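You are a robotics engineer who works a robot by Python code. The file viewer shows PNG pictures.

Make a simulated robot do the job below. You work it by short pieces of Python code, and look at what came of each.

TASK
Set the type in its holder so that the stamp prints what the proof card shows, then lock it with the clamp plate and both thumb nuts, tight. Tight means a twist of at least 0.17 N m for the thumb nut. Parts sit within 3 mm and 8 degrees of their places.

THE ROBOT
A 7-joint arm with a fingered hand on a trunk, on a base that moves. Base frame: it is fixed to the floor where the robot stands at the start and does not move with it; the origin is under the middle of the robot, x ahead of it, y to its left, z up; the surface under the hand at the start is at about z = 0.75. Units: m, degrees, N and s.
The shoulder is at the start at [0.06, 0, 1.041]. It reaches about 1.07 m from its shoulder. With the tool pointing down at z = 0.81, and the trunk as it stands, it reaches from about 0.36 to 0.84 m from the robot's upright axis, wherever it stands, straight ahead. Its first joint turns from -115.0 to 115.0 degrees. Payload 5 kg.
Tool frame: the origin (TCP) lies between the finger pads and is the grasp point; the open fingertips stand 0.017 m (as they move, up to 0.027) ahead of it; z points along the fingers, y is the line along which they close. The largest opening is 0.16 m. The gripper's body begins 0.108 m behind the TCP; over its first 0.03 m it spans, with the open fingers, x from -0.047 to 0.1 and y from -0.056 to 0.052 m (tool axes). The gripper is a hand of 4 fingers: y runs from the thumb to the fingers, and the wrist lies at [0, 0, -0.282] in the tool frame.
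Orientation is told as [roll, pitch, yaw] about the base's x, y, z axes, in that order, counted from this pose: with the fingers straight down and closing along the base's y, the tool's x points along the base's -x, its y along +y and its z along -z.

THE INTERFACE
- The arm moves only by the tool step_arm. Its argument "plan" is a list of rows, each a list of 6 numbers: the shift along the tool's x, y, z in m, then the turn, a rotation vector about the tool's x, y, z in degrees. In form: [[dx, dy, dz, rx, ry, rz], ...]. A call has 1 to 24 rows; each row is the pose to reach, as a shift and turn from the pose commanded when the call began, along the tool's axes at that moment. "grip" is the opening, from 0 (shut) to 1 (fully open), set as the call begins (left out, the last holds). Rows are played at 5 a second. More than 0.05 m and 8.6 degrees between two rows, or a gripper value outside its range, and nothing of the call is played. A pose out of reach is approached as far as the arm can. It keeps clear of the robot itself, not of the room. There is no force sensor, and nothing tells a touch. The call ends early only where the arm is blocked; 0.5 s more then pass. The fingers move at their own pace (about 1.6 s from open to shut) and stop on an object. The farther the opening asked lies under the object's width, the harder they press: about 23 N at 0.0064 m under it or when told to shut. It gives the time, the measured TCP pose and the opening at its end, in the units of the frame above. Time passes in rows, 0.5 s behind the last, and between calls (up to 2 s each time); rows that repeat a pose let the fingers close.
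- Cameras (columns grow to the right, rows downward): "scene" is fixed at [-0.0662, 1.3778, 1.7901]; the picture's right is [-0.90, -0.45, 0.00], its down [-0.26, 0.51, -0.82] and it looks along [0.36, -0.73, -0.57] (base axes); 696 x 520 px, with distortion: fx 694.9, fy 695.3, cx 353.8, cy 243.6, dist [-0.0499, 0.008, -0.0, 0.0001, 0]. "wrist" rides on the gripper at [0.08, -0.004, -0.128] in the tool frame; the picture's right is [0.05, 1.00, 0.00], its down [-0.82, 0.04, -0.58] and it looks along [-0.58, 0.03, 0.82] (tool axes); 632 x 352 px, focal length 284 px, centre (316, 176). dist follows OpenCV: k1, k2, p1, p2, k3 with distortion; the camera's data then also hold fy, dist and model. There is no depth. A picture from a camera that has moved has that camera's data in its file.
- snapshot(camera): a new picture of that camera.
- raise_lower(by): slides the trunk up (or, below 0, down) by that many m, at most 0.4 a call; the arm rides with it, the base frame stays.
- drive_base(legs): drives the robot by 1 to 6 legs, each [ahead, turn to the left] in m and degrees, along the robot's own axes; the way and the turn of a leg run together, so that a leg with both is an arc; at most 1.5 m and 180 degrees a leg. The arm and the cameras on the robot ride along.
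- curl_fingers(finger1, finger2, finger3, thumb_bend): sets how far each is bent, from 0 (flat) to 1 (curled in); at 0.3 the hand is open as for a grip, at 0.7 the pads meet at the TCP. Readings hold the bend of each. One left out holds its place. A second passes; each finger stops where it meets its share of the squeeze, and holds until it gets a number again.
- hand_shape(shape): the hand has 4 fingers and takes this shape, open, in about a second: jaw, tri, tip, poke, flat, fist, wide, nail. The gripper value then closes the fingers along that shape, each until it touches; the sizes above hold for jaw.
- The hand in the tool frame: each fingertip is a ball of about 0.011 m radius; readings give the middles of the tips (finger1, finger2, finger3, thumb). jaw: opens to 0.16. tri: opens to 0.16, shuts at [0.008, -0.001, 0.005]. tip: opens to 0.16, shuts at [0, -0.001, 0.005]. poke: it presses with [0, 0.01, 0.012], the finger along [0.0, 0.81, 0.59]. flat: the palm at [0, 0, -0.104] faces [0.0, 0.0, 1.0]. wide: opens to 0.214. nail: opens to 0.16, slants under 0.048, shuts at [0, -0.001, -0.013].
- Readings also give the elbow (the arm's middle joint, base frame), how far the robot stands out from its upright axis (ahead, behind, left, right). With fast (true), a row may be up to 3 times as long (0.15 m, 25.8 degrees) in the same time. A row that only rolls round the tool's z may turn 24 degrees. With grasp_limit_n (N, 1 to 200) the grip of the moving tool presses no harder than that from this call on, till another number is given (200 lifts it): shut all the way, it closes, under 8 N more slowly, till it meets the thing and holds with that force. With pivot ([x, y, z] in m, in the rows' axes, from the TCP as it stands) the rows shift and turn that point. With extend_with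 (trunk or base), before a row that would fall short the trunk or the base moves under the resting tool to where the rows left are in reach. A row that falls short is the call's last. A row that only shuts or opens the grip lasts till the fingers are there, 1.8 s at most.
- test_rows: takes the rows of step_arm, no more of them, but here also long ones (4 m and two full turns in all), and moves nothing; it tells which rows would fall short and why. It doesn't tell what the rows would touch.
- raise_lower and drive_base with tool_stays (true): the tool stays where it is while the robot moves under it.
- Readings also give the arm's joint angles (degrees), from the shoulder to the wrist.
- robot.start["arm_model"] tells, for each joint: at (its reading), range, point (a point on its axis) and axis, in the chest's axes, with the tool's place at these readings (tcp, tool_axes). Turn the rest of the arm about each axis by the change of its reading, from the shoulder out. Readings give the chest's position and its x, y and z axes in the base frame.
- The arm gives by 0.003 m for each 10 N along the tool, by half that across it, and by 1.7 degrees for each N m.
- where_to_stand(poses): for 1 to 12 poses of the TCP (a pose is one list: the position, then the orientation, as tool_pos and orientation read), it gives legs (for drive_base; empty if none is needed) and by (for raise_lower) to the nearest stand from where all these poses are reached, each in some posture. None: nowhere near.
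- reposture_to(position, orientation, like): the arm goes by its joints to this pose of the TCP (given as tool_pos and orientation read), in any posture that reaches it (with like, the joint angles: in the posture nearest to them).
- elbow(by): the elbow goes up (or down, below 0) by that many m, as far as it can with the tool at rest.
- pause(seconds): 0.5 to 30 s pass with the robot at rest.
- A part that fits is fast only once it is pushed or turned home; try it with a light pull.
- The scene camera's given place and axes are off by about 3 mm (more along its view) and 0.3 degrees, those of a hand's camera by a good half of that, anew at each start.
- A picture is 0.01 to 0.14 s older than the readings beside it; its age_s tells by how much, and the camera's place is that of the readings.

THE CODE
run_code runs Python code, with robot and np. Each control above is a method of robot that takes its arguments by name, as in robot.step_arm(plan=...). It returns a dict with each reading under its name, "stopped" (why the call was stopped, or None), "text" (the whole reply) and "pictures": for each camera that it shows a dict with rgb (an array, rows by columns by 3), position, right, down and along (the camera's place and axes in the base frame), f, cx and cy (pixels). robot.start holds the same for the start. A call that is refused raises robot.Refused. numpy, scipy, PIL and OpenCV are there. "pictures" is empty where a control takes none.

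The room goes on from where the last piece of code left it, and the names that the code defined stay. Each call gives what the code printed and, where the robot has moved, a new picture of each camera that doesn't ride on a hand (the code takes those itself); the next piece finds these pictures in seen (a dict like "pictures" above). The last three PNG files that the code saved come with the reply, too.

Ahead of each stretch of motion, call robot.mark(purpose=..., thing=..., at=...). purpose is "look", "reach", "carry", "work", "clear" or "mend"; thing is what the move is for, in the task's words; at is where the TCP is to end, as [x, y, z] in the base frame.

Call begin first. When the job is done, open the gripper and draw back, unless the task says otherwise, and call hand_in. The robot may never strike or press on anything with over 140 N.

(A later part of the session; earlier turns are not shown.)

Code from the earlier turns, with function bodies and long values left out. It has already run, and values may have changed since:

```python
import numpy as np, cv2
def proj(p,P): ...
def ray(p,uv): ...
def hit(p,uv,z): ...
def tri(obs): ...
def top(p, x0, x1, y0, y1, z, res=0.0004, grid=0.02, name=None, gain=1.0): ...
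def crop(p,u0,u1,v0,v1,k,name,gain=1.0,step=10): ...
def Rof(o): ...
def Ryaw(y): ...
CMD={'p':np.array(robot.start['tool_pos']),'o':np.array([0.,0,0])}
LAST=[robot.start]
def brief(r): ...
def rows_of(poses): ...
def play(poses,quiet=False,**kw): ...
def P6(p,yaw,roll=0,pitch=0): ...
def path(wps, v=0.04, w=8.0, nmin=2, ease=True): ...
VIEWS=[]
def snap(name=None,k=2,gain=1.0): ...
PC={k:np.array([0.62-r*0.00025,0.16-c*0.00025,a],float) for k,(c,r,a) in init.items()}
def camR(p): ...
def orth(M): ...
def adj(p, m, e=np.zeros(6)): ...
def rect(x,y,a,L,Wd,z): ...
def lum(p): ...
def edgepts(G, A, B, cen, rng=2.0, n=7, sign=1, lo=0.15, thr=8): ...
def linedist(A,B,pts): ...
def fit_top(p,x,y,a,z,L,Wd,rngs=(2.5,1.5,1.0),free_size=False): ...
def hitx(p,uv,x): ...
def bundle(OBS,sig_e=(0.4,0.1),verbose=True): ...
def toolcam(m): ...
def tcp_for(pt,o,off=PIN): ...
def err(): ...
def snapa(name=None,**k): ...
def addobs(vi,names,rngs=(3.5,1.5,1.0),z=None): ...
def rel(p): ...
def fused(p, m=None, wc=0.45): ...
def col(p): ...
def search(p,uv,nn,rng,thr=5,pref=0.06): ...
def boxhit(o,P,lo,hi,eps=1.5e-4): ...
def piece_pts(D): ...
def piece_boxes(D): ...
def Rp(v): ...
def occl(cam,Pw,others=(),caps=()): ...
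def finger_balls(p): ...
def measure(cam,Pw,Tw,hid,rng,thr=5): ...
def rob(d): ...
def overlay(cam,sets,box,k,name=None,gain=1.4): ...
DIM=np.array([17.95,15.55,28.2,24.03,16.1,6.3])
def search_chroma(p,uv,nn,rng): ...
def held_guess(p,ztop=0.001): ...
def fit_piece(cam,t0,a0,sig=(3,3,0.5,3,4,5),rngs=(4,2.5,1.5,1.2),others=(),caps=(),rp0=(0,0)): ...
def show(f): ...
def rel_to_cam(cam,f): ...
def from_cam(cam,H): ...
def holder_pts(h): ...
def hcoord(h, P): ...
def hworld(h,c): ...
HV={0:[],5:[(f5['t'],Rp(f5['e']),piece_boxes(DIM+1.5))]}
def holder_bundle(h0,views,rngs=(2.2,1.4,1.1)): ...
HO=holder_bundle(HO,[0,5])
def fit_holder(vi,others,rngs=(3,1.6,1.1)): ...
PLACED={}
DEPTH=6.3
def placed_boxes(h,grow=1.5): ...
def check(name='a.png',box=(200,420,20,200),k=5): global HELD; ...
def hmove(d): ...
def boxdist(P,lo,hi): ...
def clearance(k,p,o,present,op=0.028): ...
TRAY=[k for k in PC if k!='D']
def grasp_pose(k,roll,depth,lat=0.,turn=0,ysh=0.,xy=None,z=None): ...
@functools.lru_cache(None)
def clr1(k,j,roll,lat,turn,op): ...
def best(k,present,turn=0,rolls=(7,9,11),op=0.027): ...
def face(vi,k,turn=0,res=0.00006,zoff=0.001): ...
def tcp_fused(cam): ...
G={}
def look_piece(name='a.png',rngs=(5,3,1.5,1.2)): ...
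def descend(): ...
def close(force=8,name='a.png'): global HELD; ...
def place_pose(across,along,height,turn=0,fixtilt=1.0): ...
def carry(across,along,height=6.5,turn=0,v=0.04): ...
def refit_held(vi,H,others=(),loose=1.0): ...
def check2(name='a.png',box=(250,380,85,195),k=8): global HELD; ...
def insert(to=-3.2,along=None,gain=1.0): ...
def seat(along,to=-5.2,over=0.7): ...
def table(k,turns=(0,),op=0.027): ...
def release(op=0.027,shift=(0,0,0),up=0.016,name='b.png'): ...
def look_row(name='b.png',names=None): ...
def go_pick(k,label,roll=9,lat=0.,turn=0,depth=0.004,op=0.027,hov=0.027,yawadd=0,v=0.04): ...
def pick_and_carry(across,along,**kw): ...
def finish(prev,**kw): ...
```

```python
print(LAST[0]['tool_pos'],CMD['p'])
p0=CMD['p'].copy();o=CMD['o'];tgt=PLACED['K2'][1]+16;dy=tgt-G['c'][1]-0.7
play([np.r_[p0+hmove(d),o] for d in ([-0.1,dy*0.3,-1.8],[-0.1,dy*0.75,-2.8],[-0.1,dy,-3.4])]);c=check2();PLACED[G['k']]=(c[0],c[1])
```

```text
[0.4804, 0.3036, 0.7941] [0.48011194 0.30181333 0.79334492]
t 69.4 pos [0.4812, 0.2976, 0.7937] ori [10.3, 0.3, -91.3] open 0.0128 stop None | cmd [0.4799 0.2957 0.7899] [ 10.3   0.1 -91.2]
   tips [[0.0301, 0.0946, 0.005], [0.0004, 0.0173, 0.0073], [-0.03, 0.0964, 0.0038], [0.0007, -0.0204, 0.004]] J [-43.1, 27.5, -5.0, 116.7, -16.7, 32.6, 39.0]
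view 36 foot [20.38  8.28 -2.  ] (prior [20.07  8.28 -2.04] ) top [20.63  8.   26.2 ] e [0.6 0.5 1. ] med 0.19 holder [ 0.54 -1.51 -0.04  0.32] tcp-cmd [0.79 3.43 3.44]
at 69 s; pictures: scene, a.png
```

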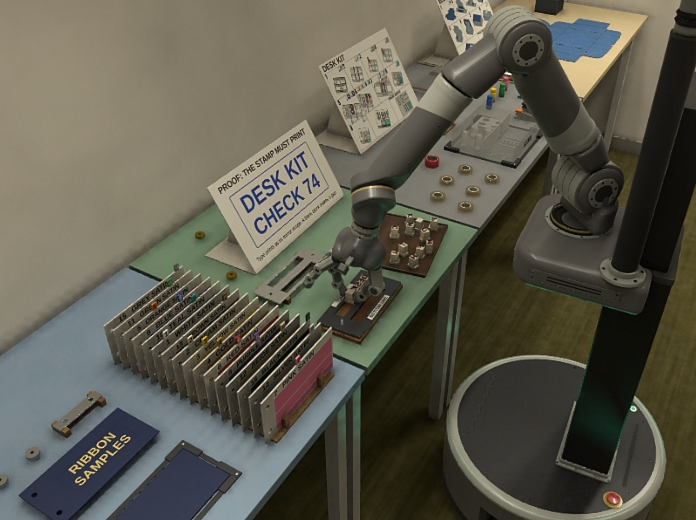

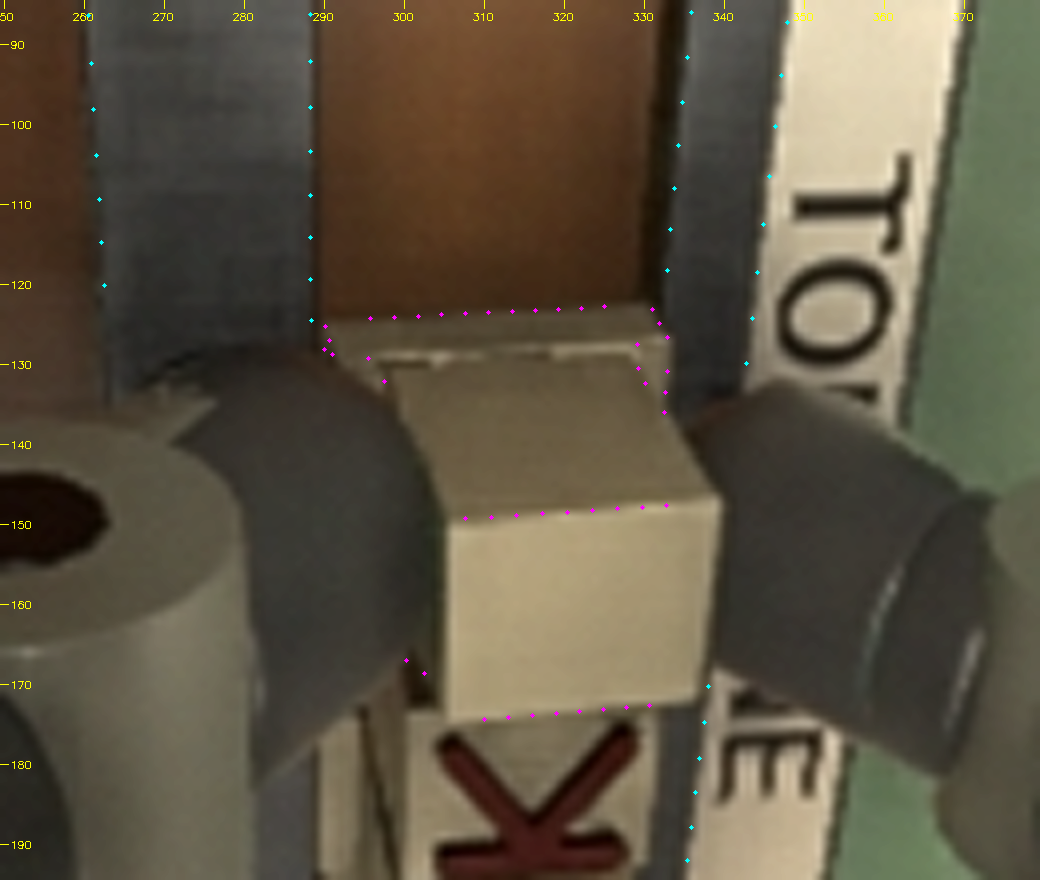

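```python
p0=CMD['p'].copy();o=CMD['o']
play([np.r_[p0+hmove([-0.3,0,3.2]),o]]);c=check2();PLACED[G['k']]=(c[0],c[1])
```

```text
t 70.0 pos [0.4795, 0.2963, 0.7932] ori [10.3, 0.4, -91.3] open 0.013 stop None | cmd [0.4796 0.2957 0.7931] [ 10.3   0.1 -91.2]
   tips [[0.0301, 0.0946, 0.005], [0.0004, 0.0173, 0.0073], [-0.03, 0.0964, 0.0038], [0.0007, -0.0204, 0.004]] J [-43.1, 27.3, -5.1, 117.0, -16.8, 32.5, 39.0]
view 37 foot [20.31  6.86 -1.46] (prior [20.48  6.19 -1.61] ) top [21.43  5.99 26.71] e [1.8 2.3 0.9] med 0.18 holder [-0.72 -1.25  0.08 -0.75] tcp-cmd [0.66 1.81 0.81]
at 70 s; pictures: scene, a.png
```

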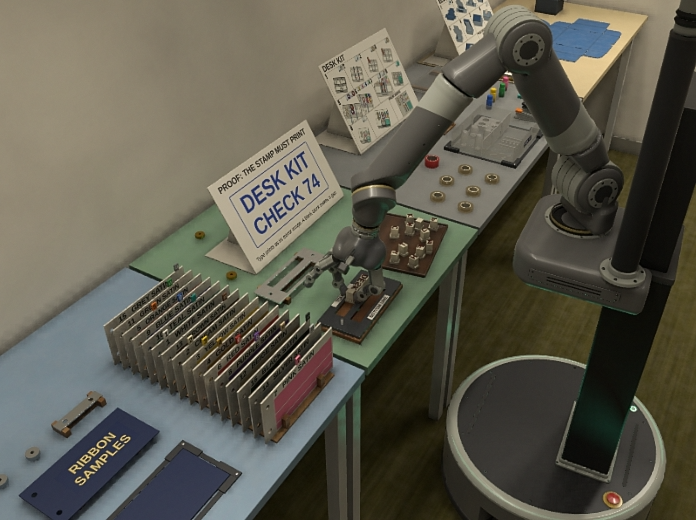

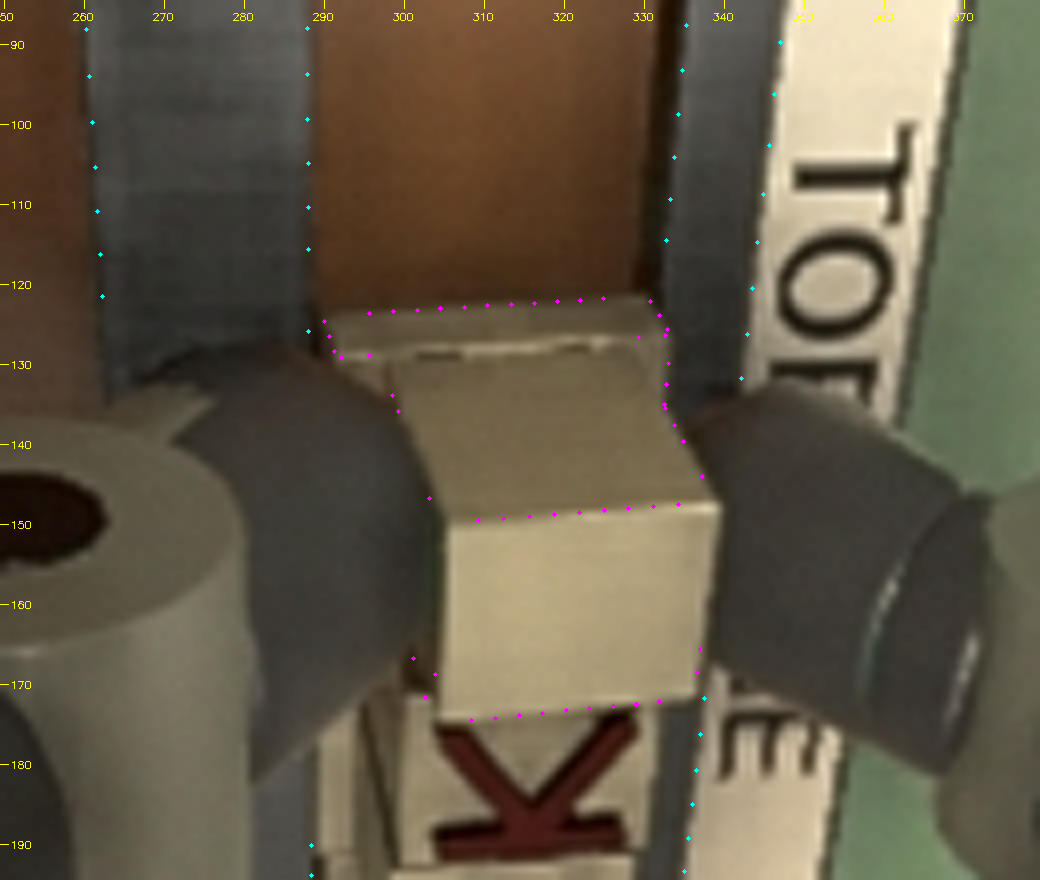

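```python
PLACED['B1']=(20.1,6.9)
release(shift=(-0.3,0.3,0.6))
```

```text
placed B1 [20.37  7.09 -6.36] [-0.1  0.1  0.5] n 84 med 0.18
at 72 s; pictures: scene, b.png
```

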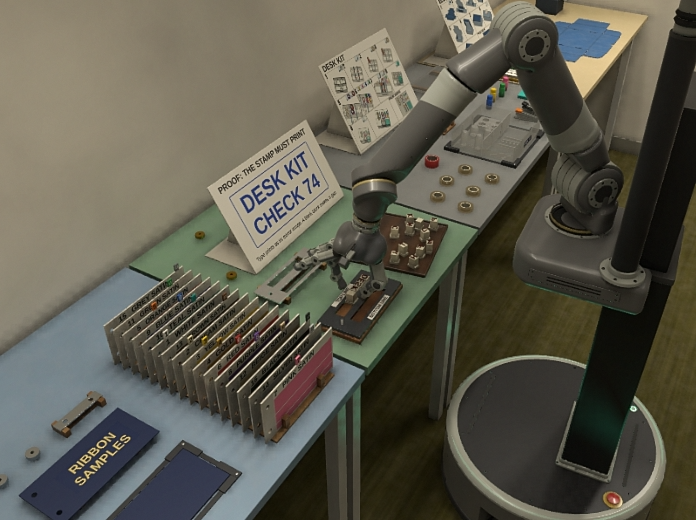

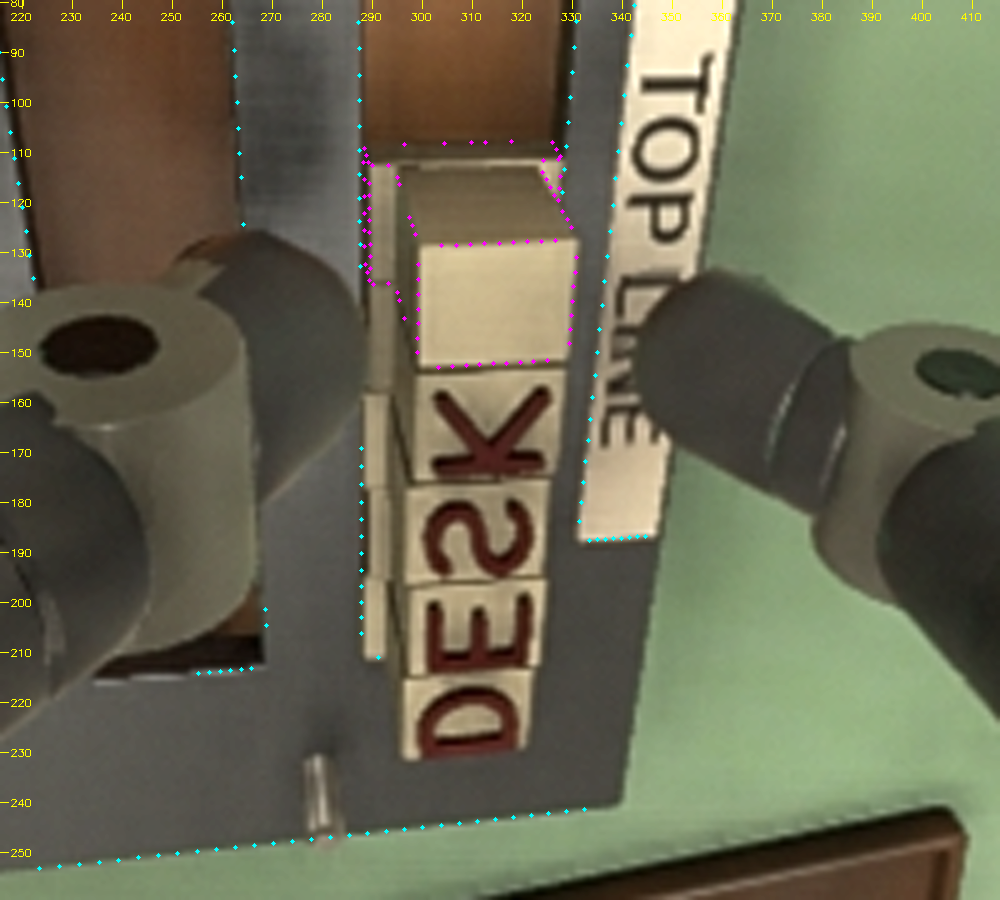

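```python
def descend():
    o=CMD['o'].copy();o[2]+=np.clip((G['f']['e'][2]-PC[G['k']][2]+180)%360-180,-3,3)*0.6
    p0=CMD['p'].copy();d=G['d'].copy();d[2]=G['goal'][2]+0.00115-p0[2];c=p0+d
    pl=[np.r_[p0+d*[1,1,0.35],o],np.r_[p0+d*[1,1,0.75],o],np.r_[p0+d*[1,1,0.95],o],np.r_[c,o]]
    play(pl,quiet=True)
    look_piece(None,rngs=(3.5,2,1.5,1.2))
    return np.abs(G['d']).max()<0.0025
def floor_foot():
    # lowest foot height (holder axes) at which the thumb still clears the holder
    Rt=Rof(CMD['o']);tip=np.array(LAST[0]['fingertips'][3]);cam=fused(VIEWS[-1]);tcp,_=tcp_fused(cam)
    th=hcoord(G['h'],tcp+Rt@np.array([0,-0.0203,0.0042]))[2]-15.0
    return G['c'][2]-th+0.5
def finish(prev,to=-4.8,**kw):
    tgt=(PLACED[prev][1]+16) if isinstance(prev,str) else prev
    fl=floor_foot();to=max(to,fl);print('floor %.1f'%fl)
    if insert(to=max(-3.0,to+0.2)):
        c=seat(tgt,to=to)
        if abs(c[1]-tgt)<1.0 and c[2]<-2.0 and abs(c[0]-G['across'])<1.0:
            release(**kw);return True
    print('CHECK');return False
go_pick('K3','type K',roll=8,lat=-0.002,depth=0.0037)
```

```text
12 rows
t 75.1 pos [0.488, -0.0691, 0.8109] ori [7.8, -0.1, -56.8] open 0.0267 stop None | cmd [ 0.4874 -0.0683  0.8118] [  8.    0.  -56.7]
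   tips [[0.0304, 0.125, -0.0154], [0.0006, 0.0241, 0.0072], [-0.0309, 0.1235, -0.0133], [-0.0002, -0.0261, 0.0034]] J [14.6, 17.9, 2.0, 128.9, 2.1, 32.6, -63.2]
K3 seen-map [ 2.3 -0.2] 0.3 n 84 med 0.28 to go [  2.2   0.6 -26.5] tool [-0.7 -1.4 26.6] tcp-cmd [ 0.1 -0.9 -0.5]
at 75 s; pictures: scene, a.png
```

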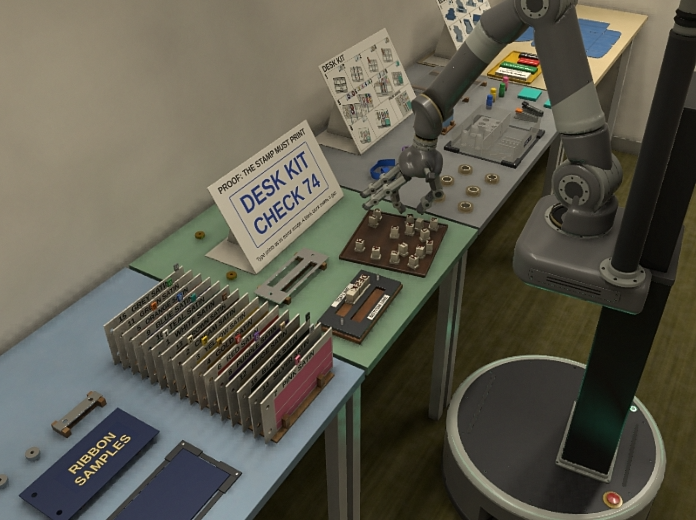

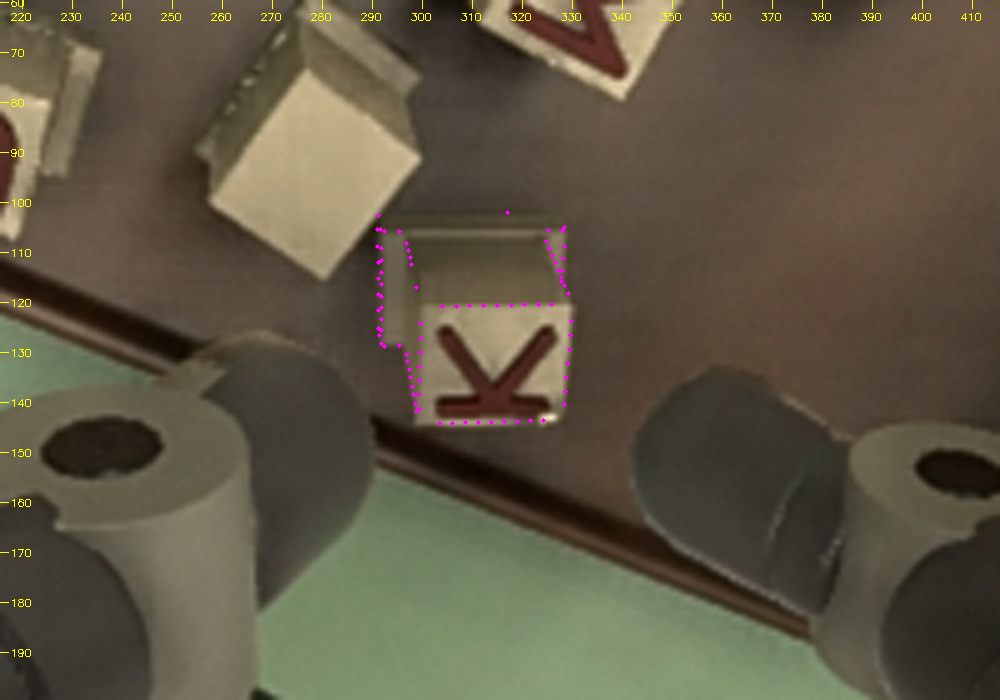

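```python
c=pick_and_carry(19.95,PLACED['B1'][1]+16+4)
```

```text
K3 seen-map [2.1 0.3] 0.1 n 79 med 0.24 to go [-1.  -0.5 -3.1] tool [ 0.1 -1.5  2.9] tcp-cmd [0.9 0.2 1.9]
K3 seen-map [2.1 0.3] -0.0 n 77 med 0.25 to go [-1.  -0.5 -3.1] tool [ 0.1 -1.5  2.9] tcp-cmd [0.9 0.2 1.9]
off target
at 76 s; pictures: scene, a.png
```

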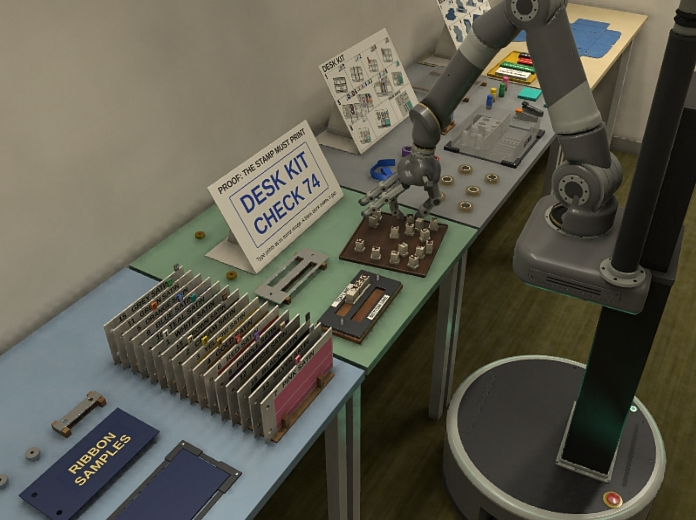

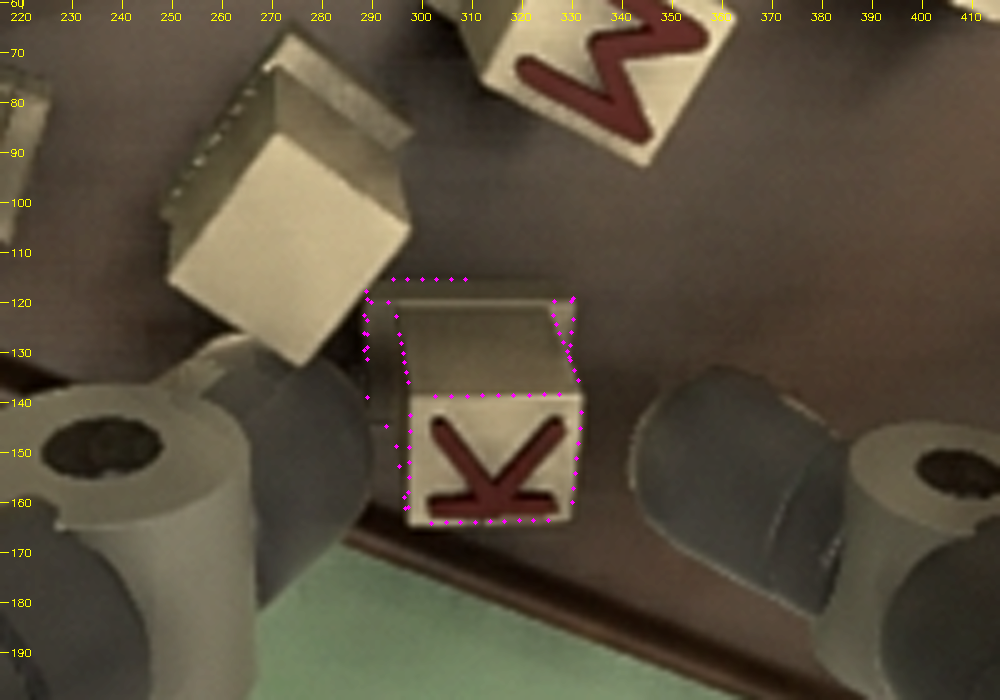

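```python
G.update(roll=5,depth=0.0028)
p,o=grasp_pose('K3',5,0.0028,G['lat'],xy=G['f']['t'][:2])
c=CMD['p']+(p-G['tcp'])*[1,1,0];c[2]=p[2]+0.0005;o[2]=CMD['o'][2]
play([np.r_[c,o]]);look_piece(rngs=(3.5,2,1.5,1.2))
```

```text
t 76.8 pos [0.4886, -0.0684, 0.7868] ori [5.4, 0.2, -56.5] open 0.0267 stop None | cmd [ 0.4889 -0.068   0.7871] [  5.    0.  -56.5]
   tips [[0.0304, 0.125, -0.0154], [0.0006, 0.0241, 0.0072], [-0.0309, 0.1235, -0.0133], [-0.0002, -0.0261, 0.0034]] J [11.9, 22.0, 0.4, 127.3, 0.0, 31.7, -60.3]
K3 seen-map [ 1. -0.] -0.1 n 86 med 0.26 to go [ 0.2  0.1 -0.4] tool [-0.1  0.2  0.4] tcp-cmd [-0.4 -0.2 -0.1]
at 77 s; pictures: scene, a.png
```

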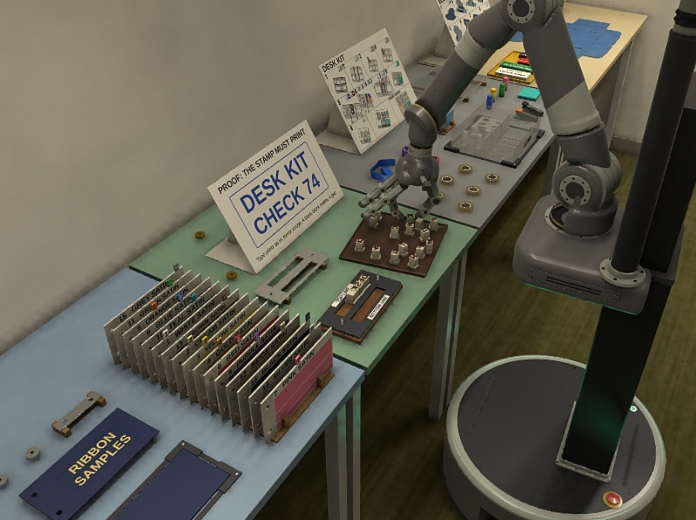

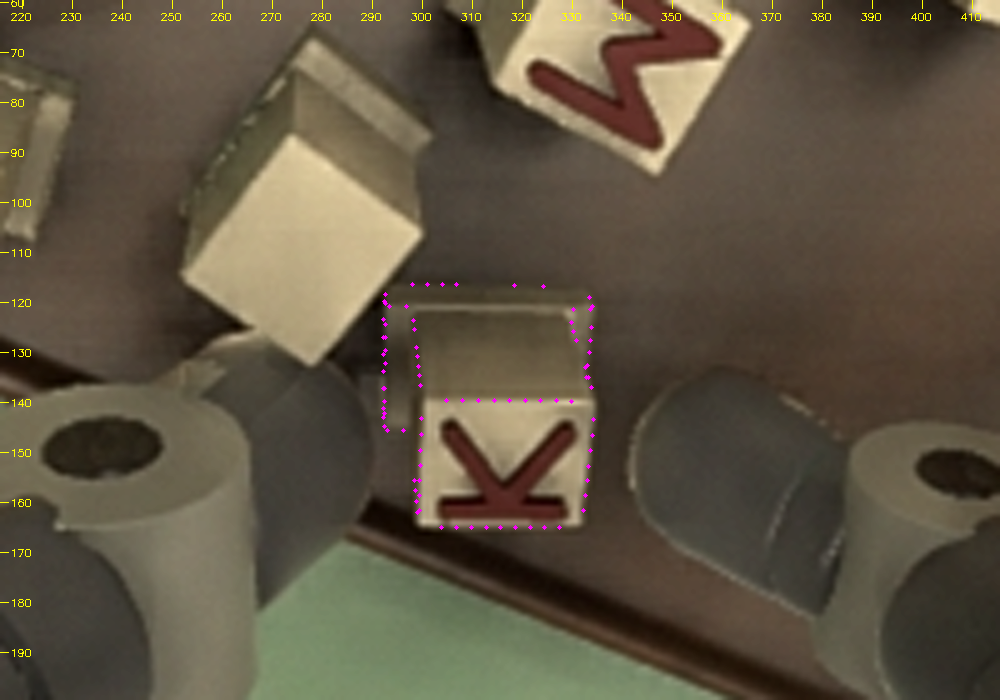

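```python
close(name='b.png')
if 0.010<LAST[0]['opening']<0.019: c=carry(19.95,PLACED['B1'][1]+16+4)
```

```text
t 78.1 pos [0.4888, -0.0682, 0.7865] ori [5.4, 0.1, -56.5] open 0.0135 stop None | cmd [ 0.4889 -0.068   0.7871] [  5.    0.  -56.5]
   tips [[0.0299, 0.115, -0.0073], [0.0004, 0.0159, 0.006], [-0.0298, 0.1128, -0.0051], [-0.0005, -0.0207, 0.0041]] J [11.9, 22.0, 0.4, 127.3, 0.0, 31.6, -60.2]
held top [487.3 -66.6 785.4] foot [487.8 -66.6 757.2] e [-0.6 -0.8 32.9] n 56 med 0.19 foot in tool [ 1.6 -2.8 29.5] finger depth 2.6
14 rows [  4.6   0.8 -90.8]
t 81.5 pos [0.4813, 0.3145, 0.8084] ori [4.6, 0.9, -91.0] open 0.0136 stop None | cmd [0.4808 0.3159 0.8079] [  4.6   0.8 -90.8]
   tips [[0.0295, 0.0947, 0.0049], [0.0004, 0.0159, 0.006], [-0.03, 0.0997, 0.0026], [0.0002, -0.0207, 0.0039]] J [-38.2, 28.6, -0.3, 111.0, -14.4, 42.1, 30.8]
view 44 foot [19.66 26.77  6.32] (prior [19.23 26.69  6.45] ) top [19.11 26.55 34.51] e [ 0.5 -1.1 -0.2] med 0.20 holder [ 0.72 -1.23 -0.08  1.3 ] tcp-cmd [-0.21 -0.16 -0.76]
at 81 s; pictures: scene, b.png, a.png
```

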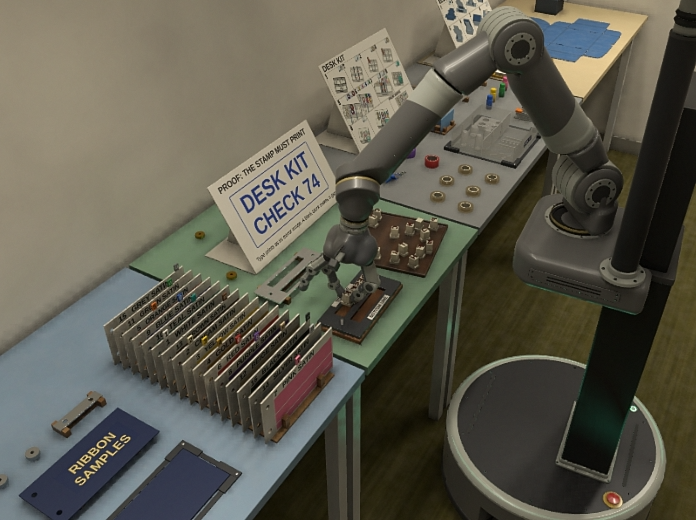

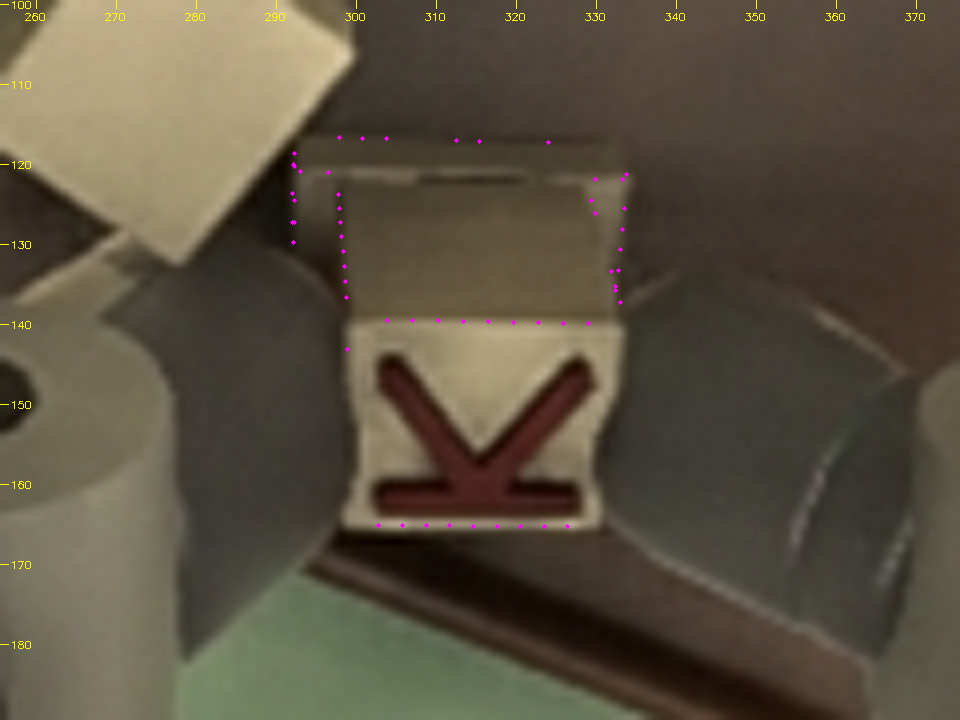

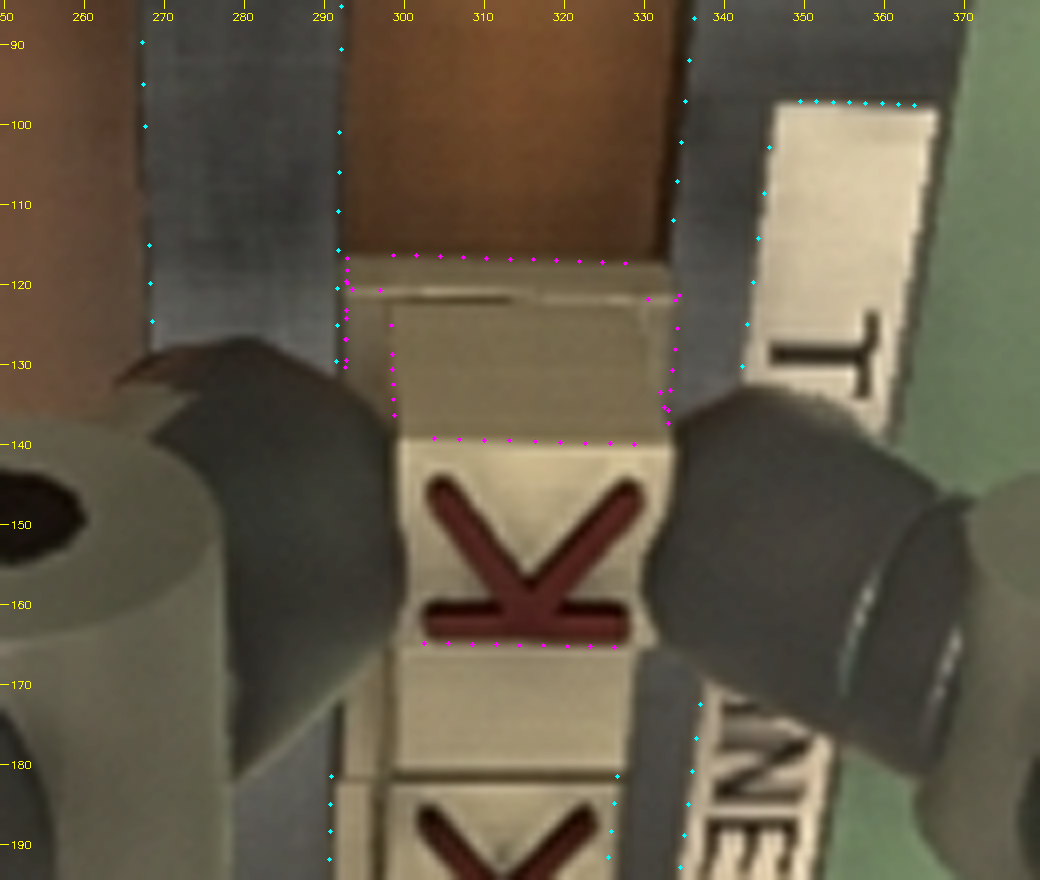

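```python
table('I')
if finish('B1'):
    go_pick('I','type I',roll=7,depth=0.0035)
```

```text
I 0 5 ['12.2 C1', '13.3 C1', '14.4 C1', '15.6 C1', '16.4 C2']
I 0 7 ['12.2 C1', '13.3 C1', '14.4 C1', '14.8 C2', '14.8 C2']
I 0 9 ['12.1 C1', '13.2 C1', '13.7 C2', '13.6 C2', '13.3 C2']
I 0 11 ['12.1 C1', '12.7 C2', '12.2 C2', '11.8 C2', '11.4 C2']
floor -8.4
view 45 foot [19.74 28.47 -3.75] (prior [19.89 28.73 -3.85] ) top [19.46 28.3  24.45] e [ 0.3 -0.6 -0.1] med 0.10 holder [-0.16 -0.16 -0.13  0.02] tcp-cmd [-0.64  2.1  -1.76]
inside
view 46 foot [19.97 22.66 -4.63] (prior [20.03 21.86 -4.52] ) top [19.74 21.81 23.56] e [ 1.7 -0.5 -0.4] med 0.19 holder [-0.14 -0.01 -0.1   0.1 ] tcp-cmd [-0.52  1.81 -1.69]
placed K3 [20.01 22.31 -6.26] [ 0.1 -0.1  1.6] n 84 med 0.24
11 rows
t 88.0 pos [0.5719, -0.0161, 0.8126] ori [6.9, 0.2, -98.1] open 0.0257 stop None | cmd [ 0.5731 -0.018   0.8123] [  7.   0. -98.]
   tips [[0.03, 0.1252, -0.0149], [-0.0002, 0.0238, 0.0065], [-0.03, 0.125, -0.0152], [0.0003, -0.0263, 0.0041]] J [-2.9, 25.5, -5.1, 115.7, -6.5, 37.2, -5.6]
I seen-map [ 0.5 -0.6] 0.1 n 92 med 0.18 to go [  1.7  -2.6 -27.3] tool [-2.4 -1.2 27.3] tcp-cmd [-1.3  2.   0.3]
at 88 s; pictures: scene, b.png, a.png
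```

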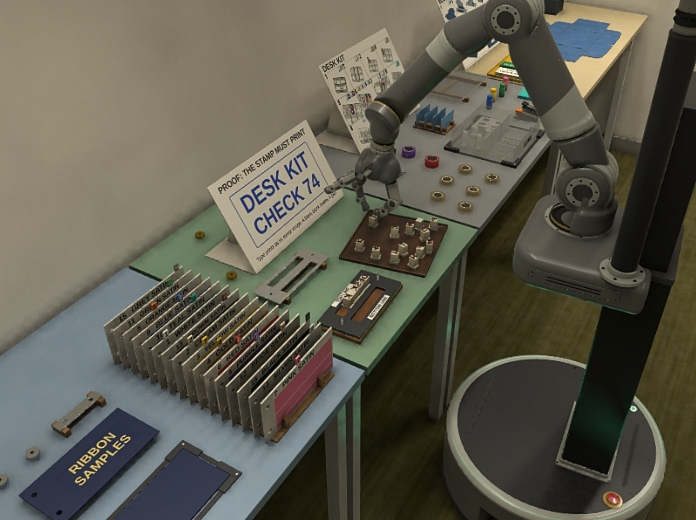

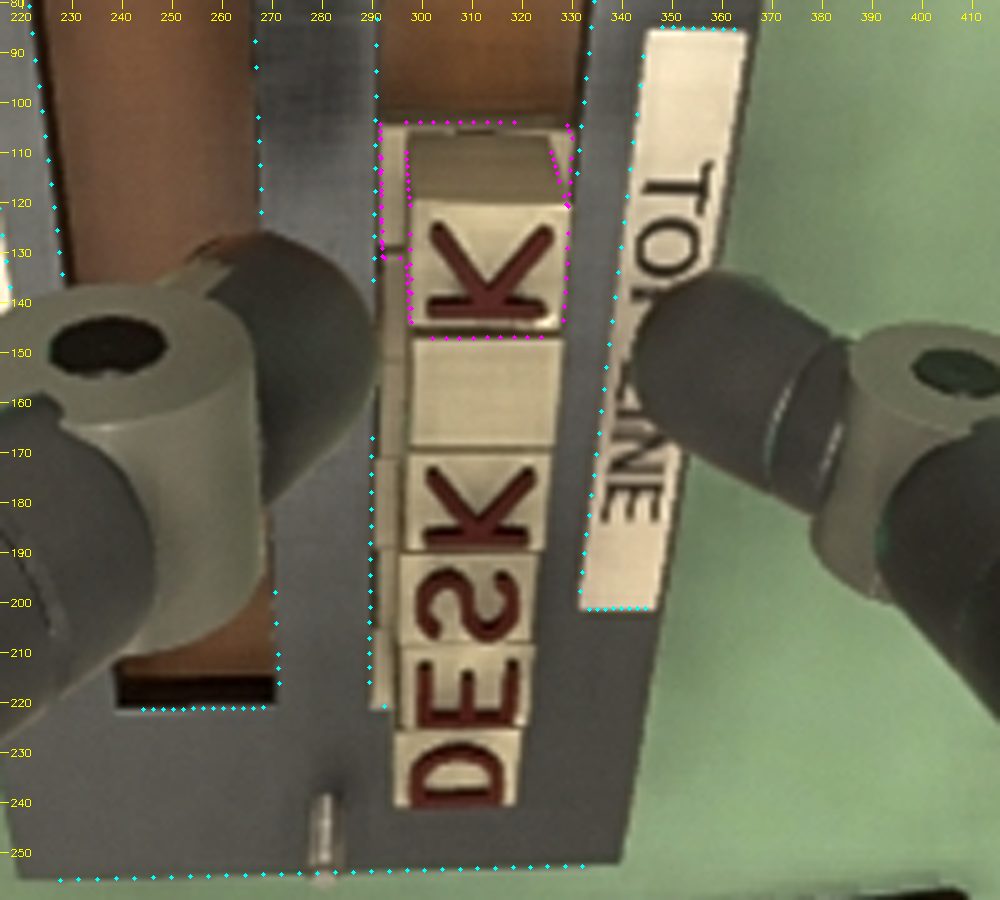

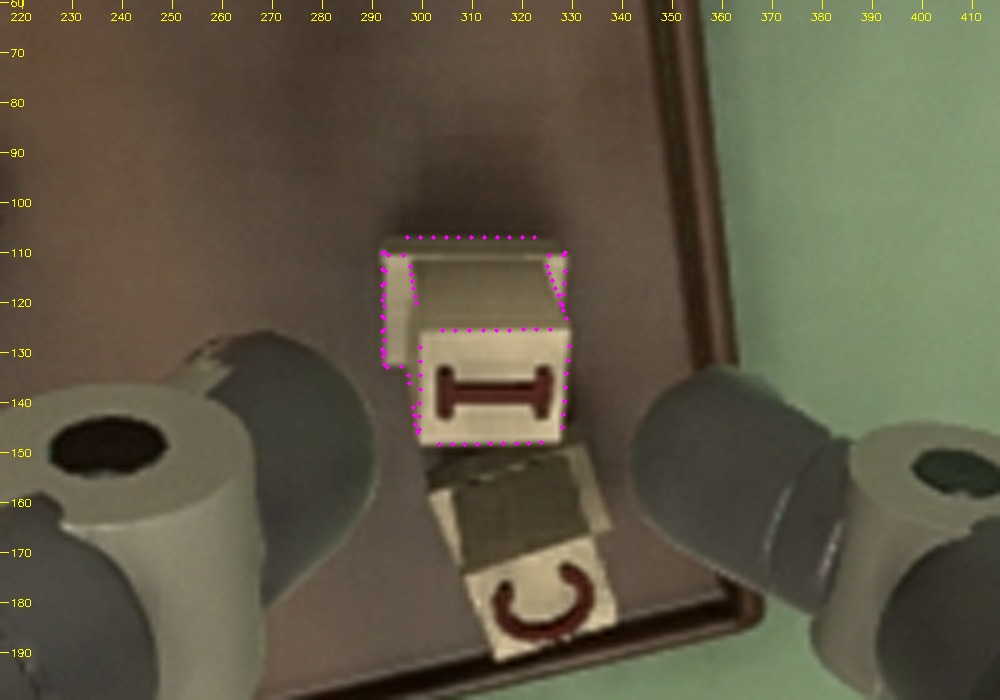

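```python
PLACED['K3']=(20.0,23.9)
c=pick_and_carry(19.95,43.3)
```

```text
I seen-map [ 0.3 -0.5] -0.2 n 79 med 0.19 to go [-0.3  0.9  0.5] tool [ 0.8 -0.4 -0.5] tcp-cmd [-1.1  1.2 -1.6]
t 90.3 pos [0.5742, -0.0188, 0.7852] ori [7.0, 0.0, -98.1] open 0.0124 stop None | cmd [ 0.5748 -0.0206  0.7865] [  7.   0. -98.]
   tips [[0.0296, 0.1151, -0.0072], [-0.0003, 0.0157, 0.0057], [-0.031, 0.1153, -0.0072], [-0.0004, -0.0201, 0.0048]] J [-2.2, 28.7, -4.7, 115.8, -5.1, 33.3, -5.2]
held top [574.  -18.8 785.3] foot [574.1 -18.9 757.1] e [-0.3 -0.3 -8.3] n 51 med 0.11 foot in tool [ 0.4 -3.1 27.8] finger depth 3.7
14 rows [  6.6   0.3 -91.2]
t 93.6 pos [0.4804, 0.3327, 0.8073] ori [6.8, 0.5, -91.2] open 0.0125 stop None | cmd [0.4806 0.3336 0.8063] [  6.6   0.3 -91.2]
   tips [[0.0302, 0.0988, 0.0029], [-0.0003, 0.0157, 0.0057], [-0.0308, 0.0954, 0.0043], [-0.0004, -0.0201, 0.0048]] J [-42.9, 29.2, -2.8, 110.1, -15.4, 41.2, 34.9]
view 51 foot [19.94 43.    8.38] (prior [19.39 43.01  8.34] ) top [19.18 43.14 36.57] e [-0.3 -1.6  0.1] med 0.10 holder [ 0.34 -0.97 -0.03  0.68] tcp-cmd [-0.53  0.09  0.31]
at 94 s; pictures: scene, b.png, a.png
```

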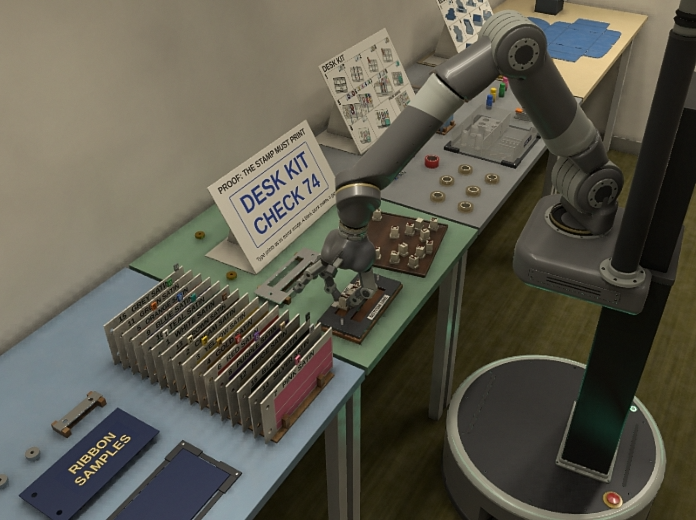

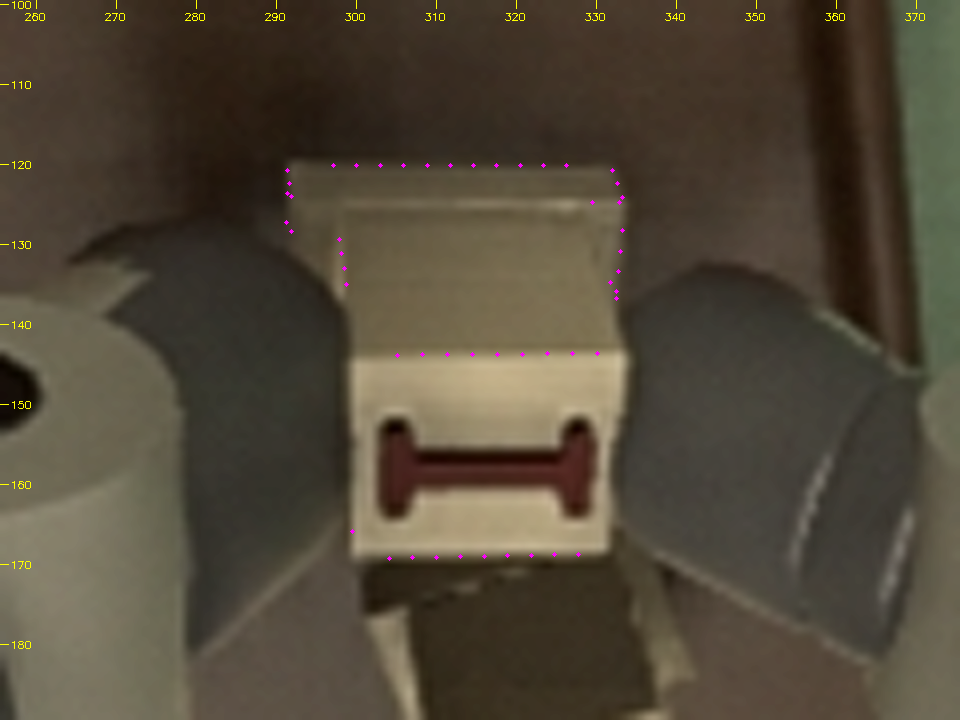

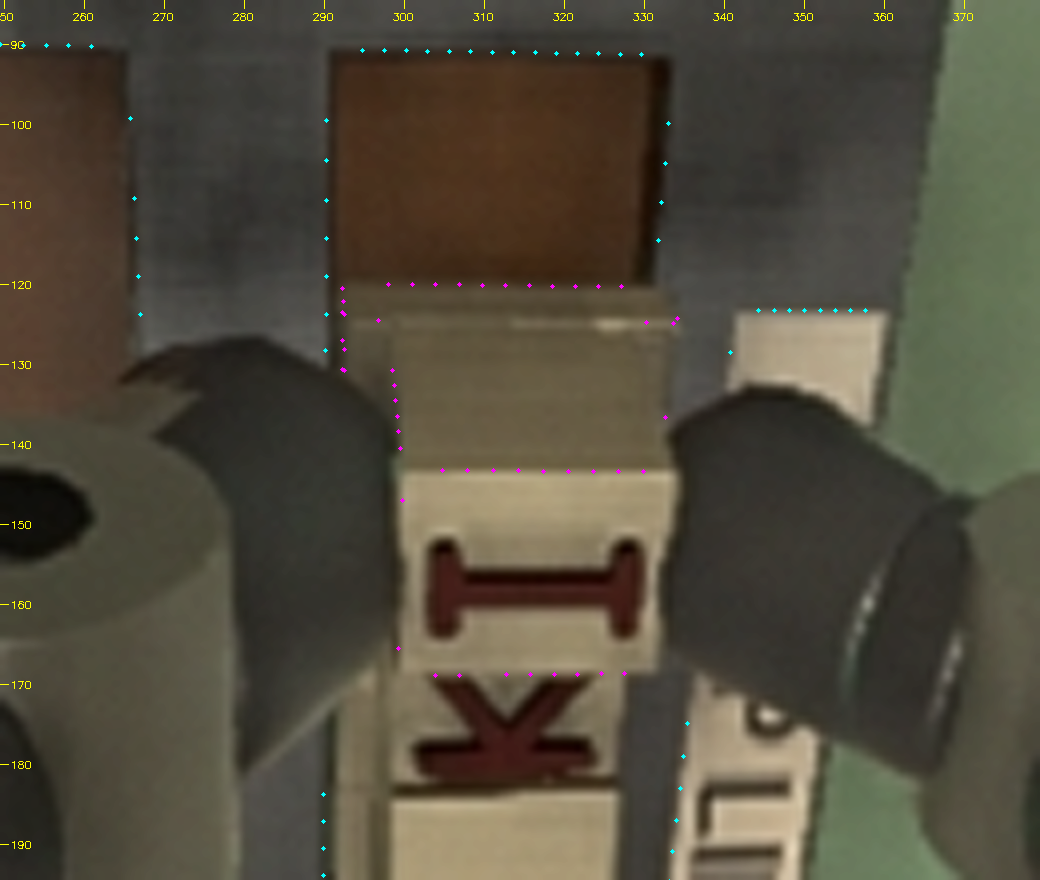

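```python
def look_row(name='b.png',names=None):
    snap();vi=len(VIEWS)-1;col(VIEWS[vi]);cam=fused(VIEWS[vi])
    HV[vi]=placed_boxes(HO);h,uv=fit_holder(vi,HV[vi]);k=G['k'];a,b=PLACED[k]
    oth=[(hworld(h,[x,y,DIM[2]-DEPTH]),Rp([0,0,h[2]]),piece_boxes(DIM)) for j,(x,y) in PLACED.items() if j!=k]
    fs=[fit_piece(cam,hworld(h,[a,b+s,DIM[2]-DEPTH]),h[2],sig=(1,1,0.2,0.3,0.3,1.5),rngs=(1.6,1.3,1.1),others=oth,caps=finger_balls(VIEWS[vi])) for s in (0,0.8,1.6,2.6,-0.8)]
    f=max(fs,key=lambda f:f['n']/(f['med']+0.35))
    c=hcoord(h,f['foot']);print('placed',k,np.round(c,2),np.round(f['e']-[0,0,h[2]],1),'n',f['n'],'med %.2f'%f['med'])
    if f['med']<0.35 and f['n']>30: PLACED[k]=(c[0],c[1])
    G['hrow']=h
    if name: overlay(cam,[(uv,(0,255,255)),(f['uv'],(255,0,255))],(216,416,60,260),5,name)
finish(PLACED['B1'][1]+32+0.15)
table('T')
```

```text
floor -5.9
view 52 foot [20.08 43.57 -4.51] (prior [20.21 43.8  -4.51] ) top [19.25 43.86 23.68] e [-0.6 -1.7  0.3] med 0.11 holder [ 0.41 -0.14  0.06  0.26] tcp-cmd [ 0.94  1.22 -0.49]
inside
view 53 foot [20.01 39.51 -5.3 ] (prior [20.02 39.18 -5.11] ) top [19.2  39.36 22.89] e [ 0.3 -1.6  0.4] med 0.15 holder [-0.54 -0.51 -0.    0.55] tcp-cmd [ 0.15  1.54 -0.88]
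placed I [20.3  38.97 -6.36] [-0.  -0.2  0.5] n 73 med 0.19
T 0 5 ['-1.9 F', '-0.7 F', '0.6 F', '1.6 F', '2.0 F']
T 0 7 ['-2.1 F', '-0.8 F', '0.1 F', '0.1 F', '0.7 H']
T 0 9 ['-2.1 F', '-1.7 F', '-1.2 F', '-1.2 H', '-1.1 H']
T 0 11 ['-2.3 F', '-1.8 F', '-1.5 H', '-1.5 H', '-1.5 H']
at 98 s; pictures: scene, a.png, b.png
```

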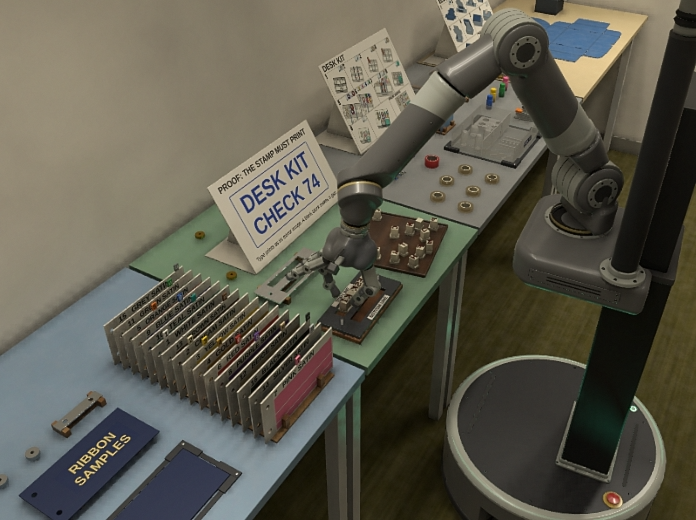

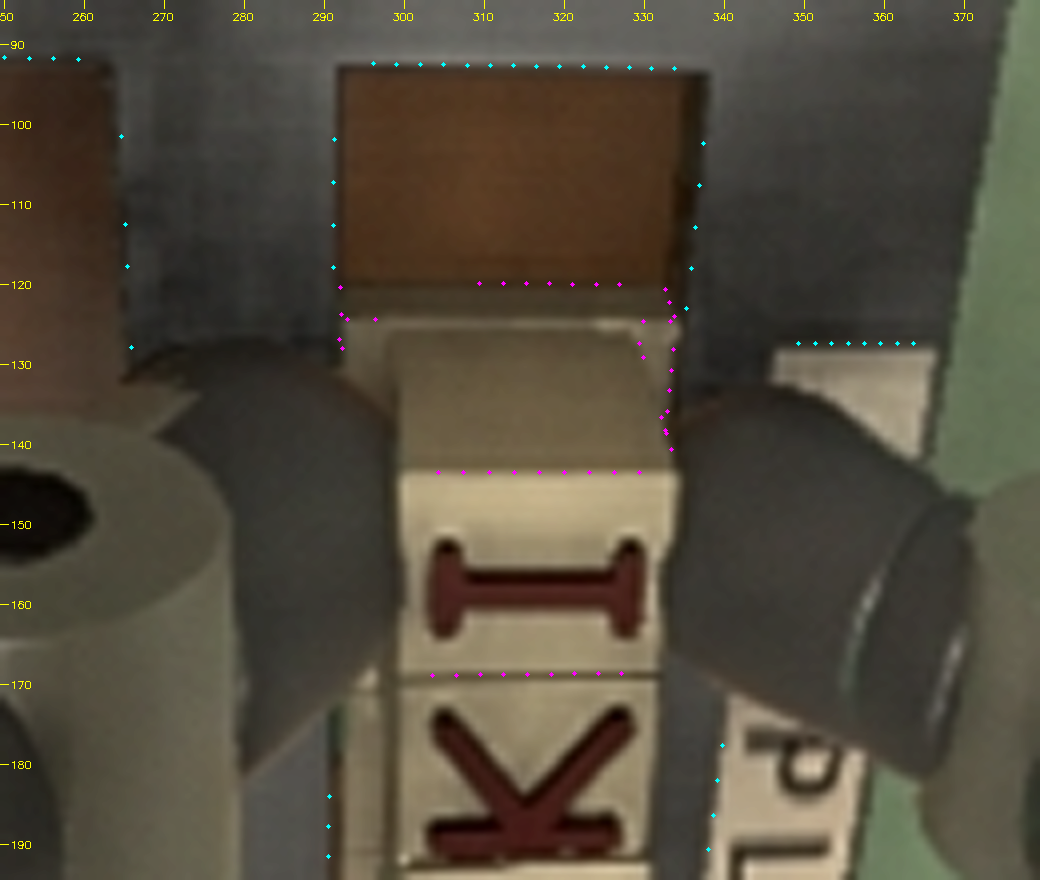

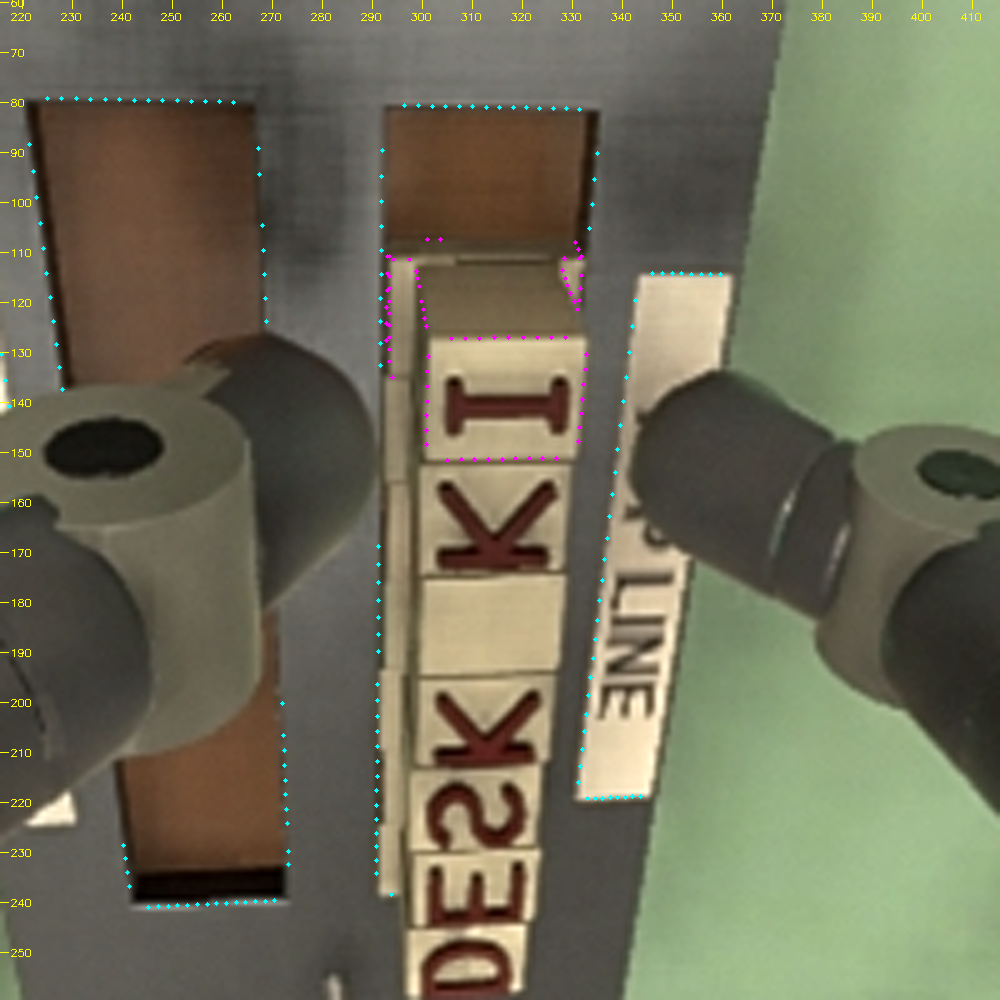

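```python
go_pick('T','type T',roll=5,lat=0.002,depth=0.0035,op=0.026)
```

```text
9 rows
t 99.8 pos [0.453, 0.0691, 0.8127] ori [4.8, 0.1, -110.7] open 0.0283 stop None | cmd [0.4535 0.0662 0.8129] [   5.    0. -111.]
   tips [[0.0298, 0.1246, -0.0154], [0.0, 0.0239, 0.0064], [-0.0295, 0.1246, -0.0151], [-0.0004, -0.0253, 0.0036]] J [-22.1, 14.8, -11.2, 133.2, -7.4, 32.7, 22.9]
T seen-map [0.5 0.6] 0.9 n 94 med 0.12 to go [  1.1  -3.  -27.5] tool [-2.5 -0.2 27.5] tcp-cmd [-0.6  3.6  0.5]
at 100 s; pictures: scene, a.png
```

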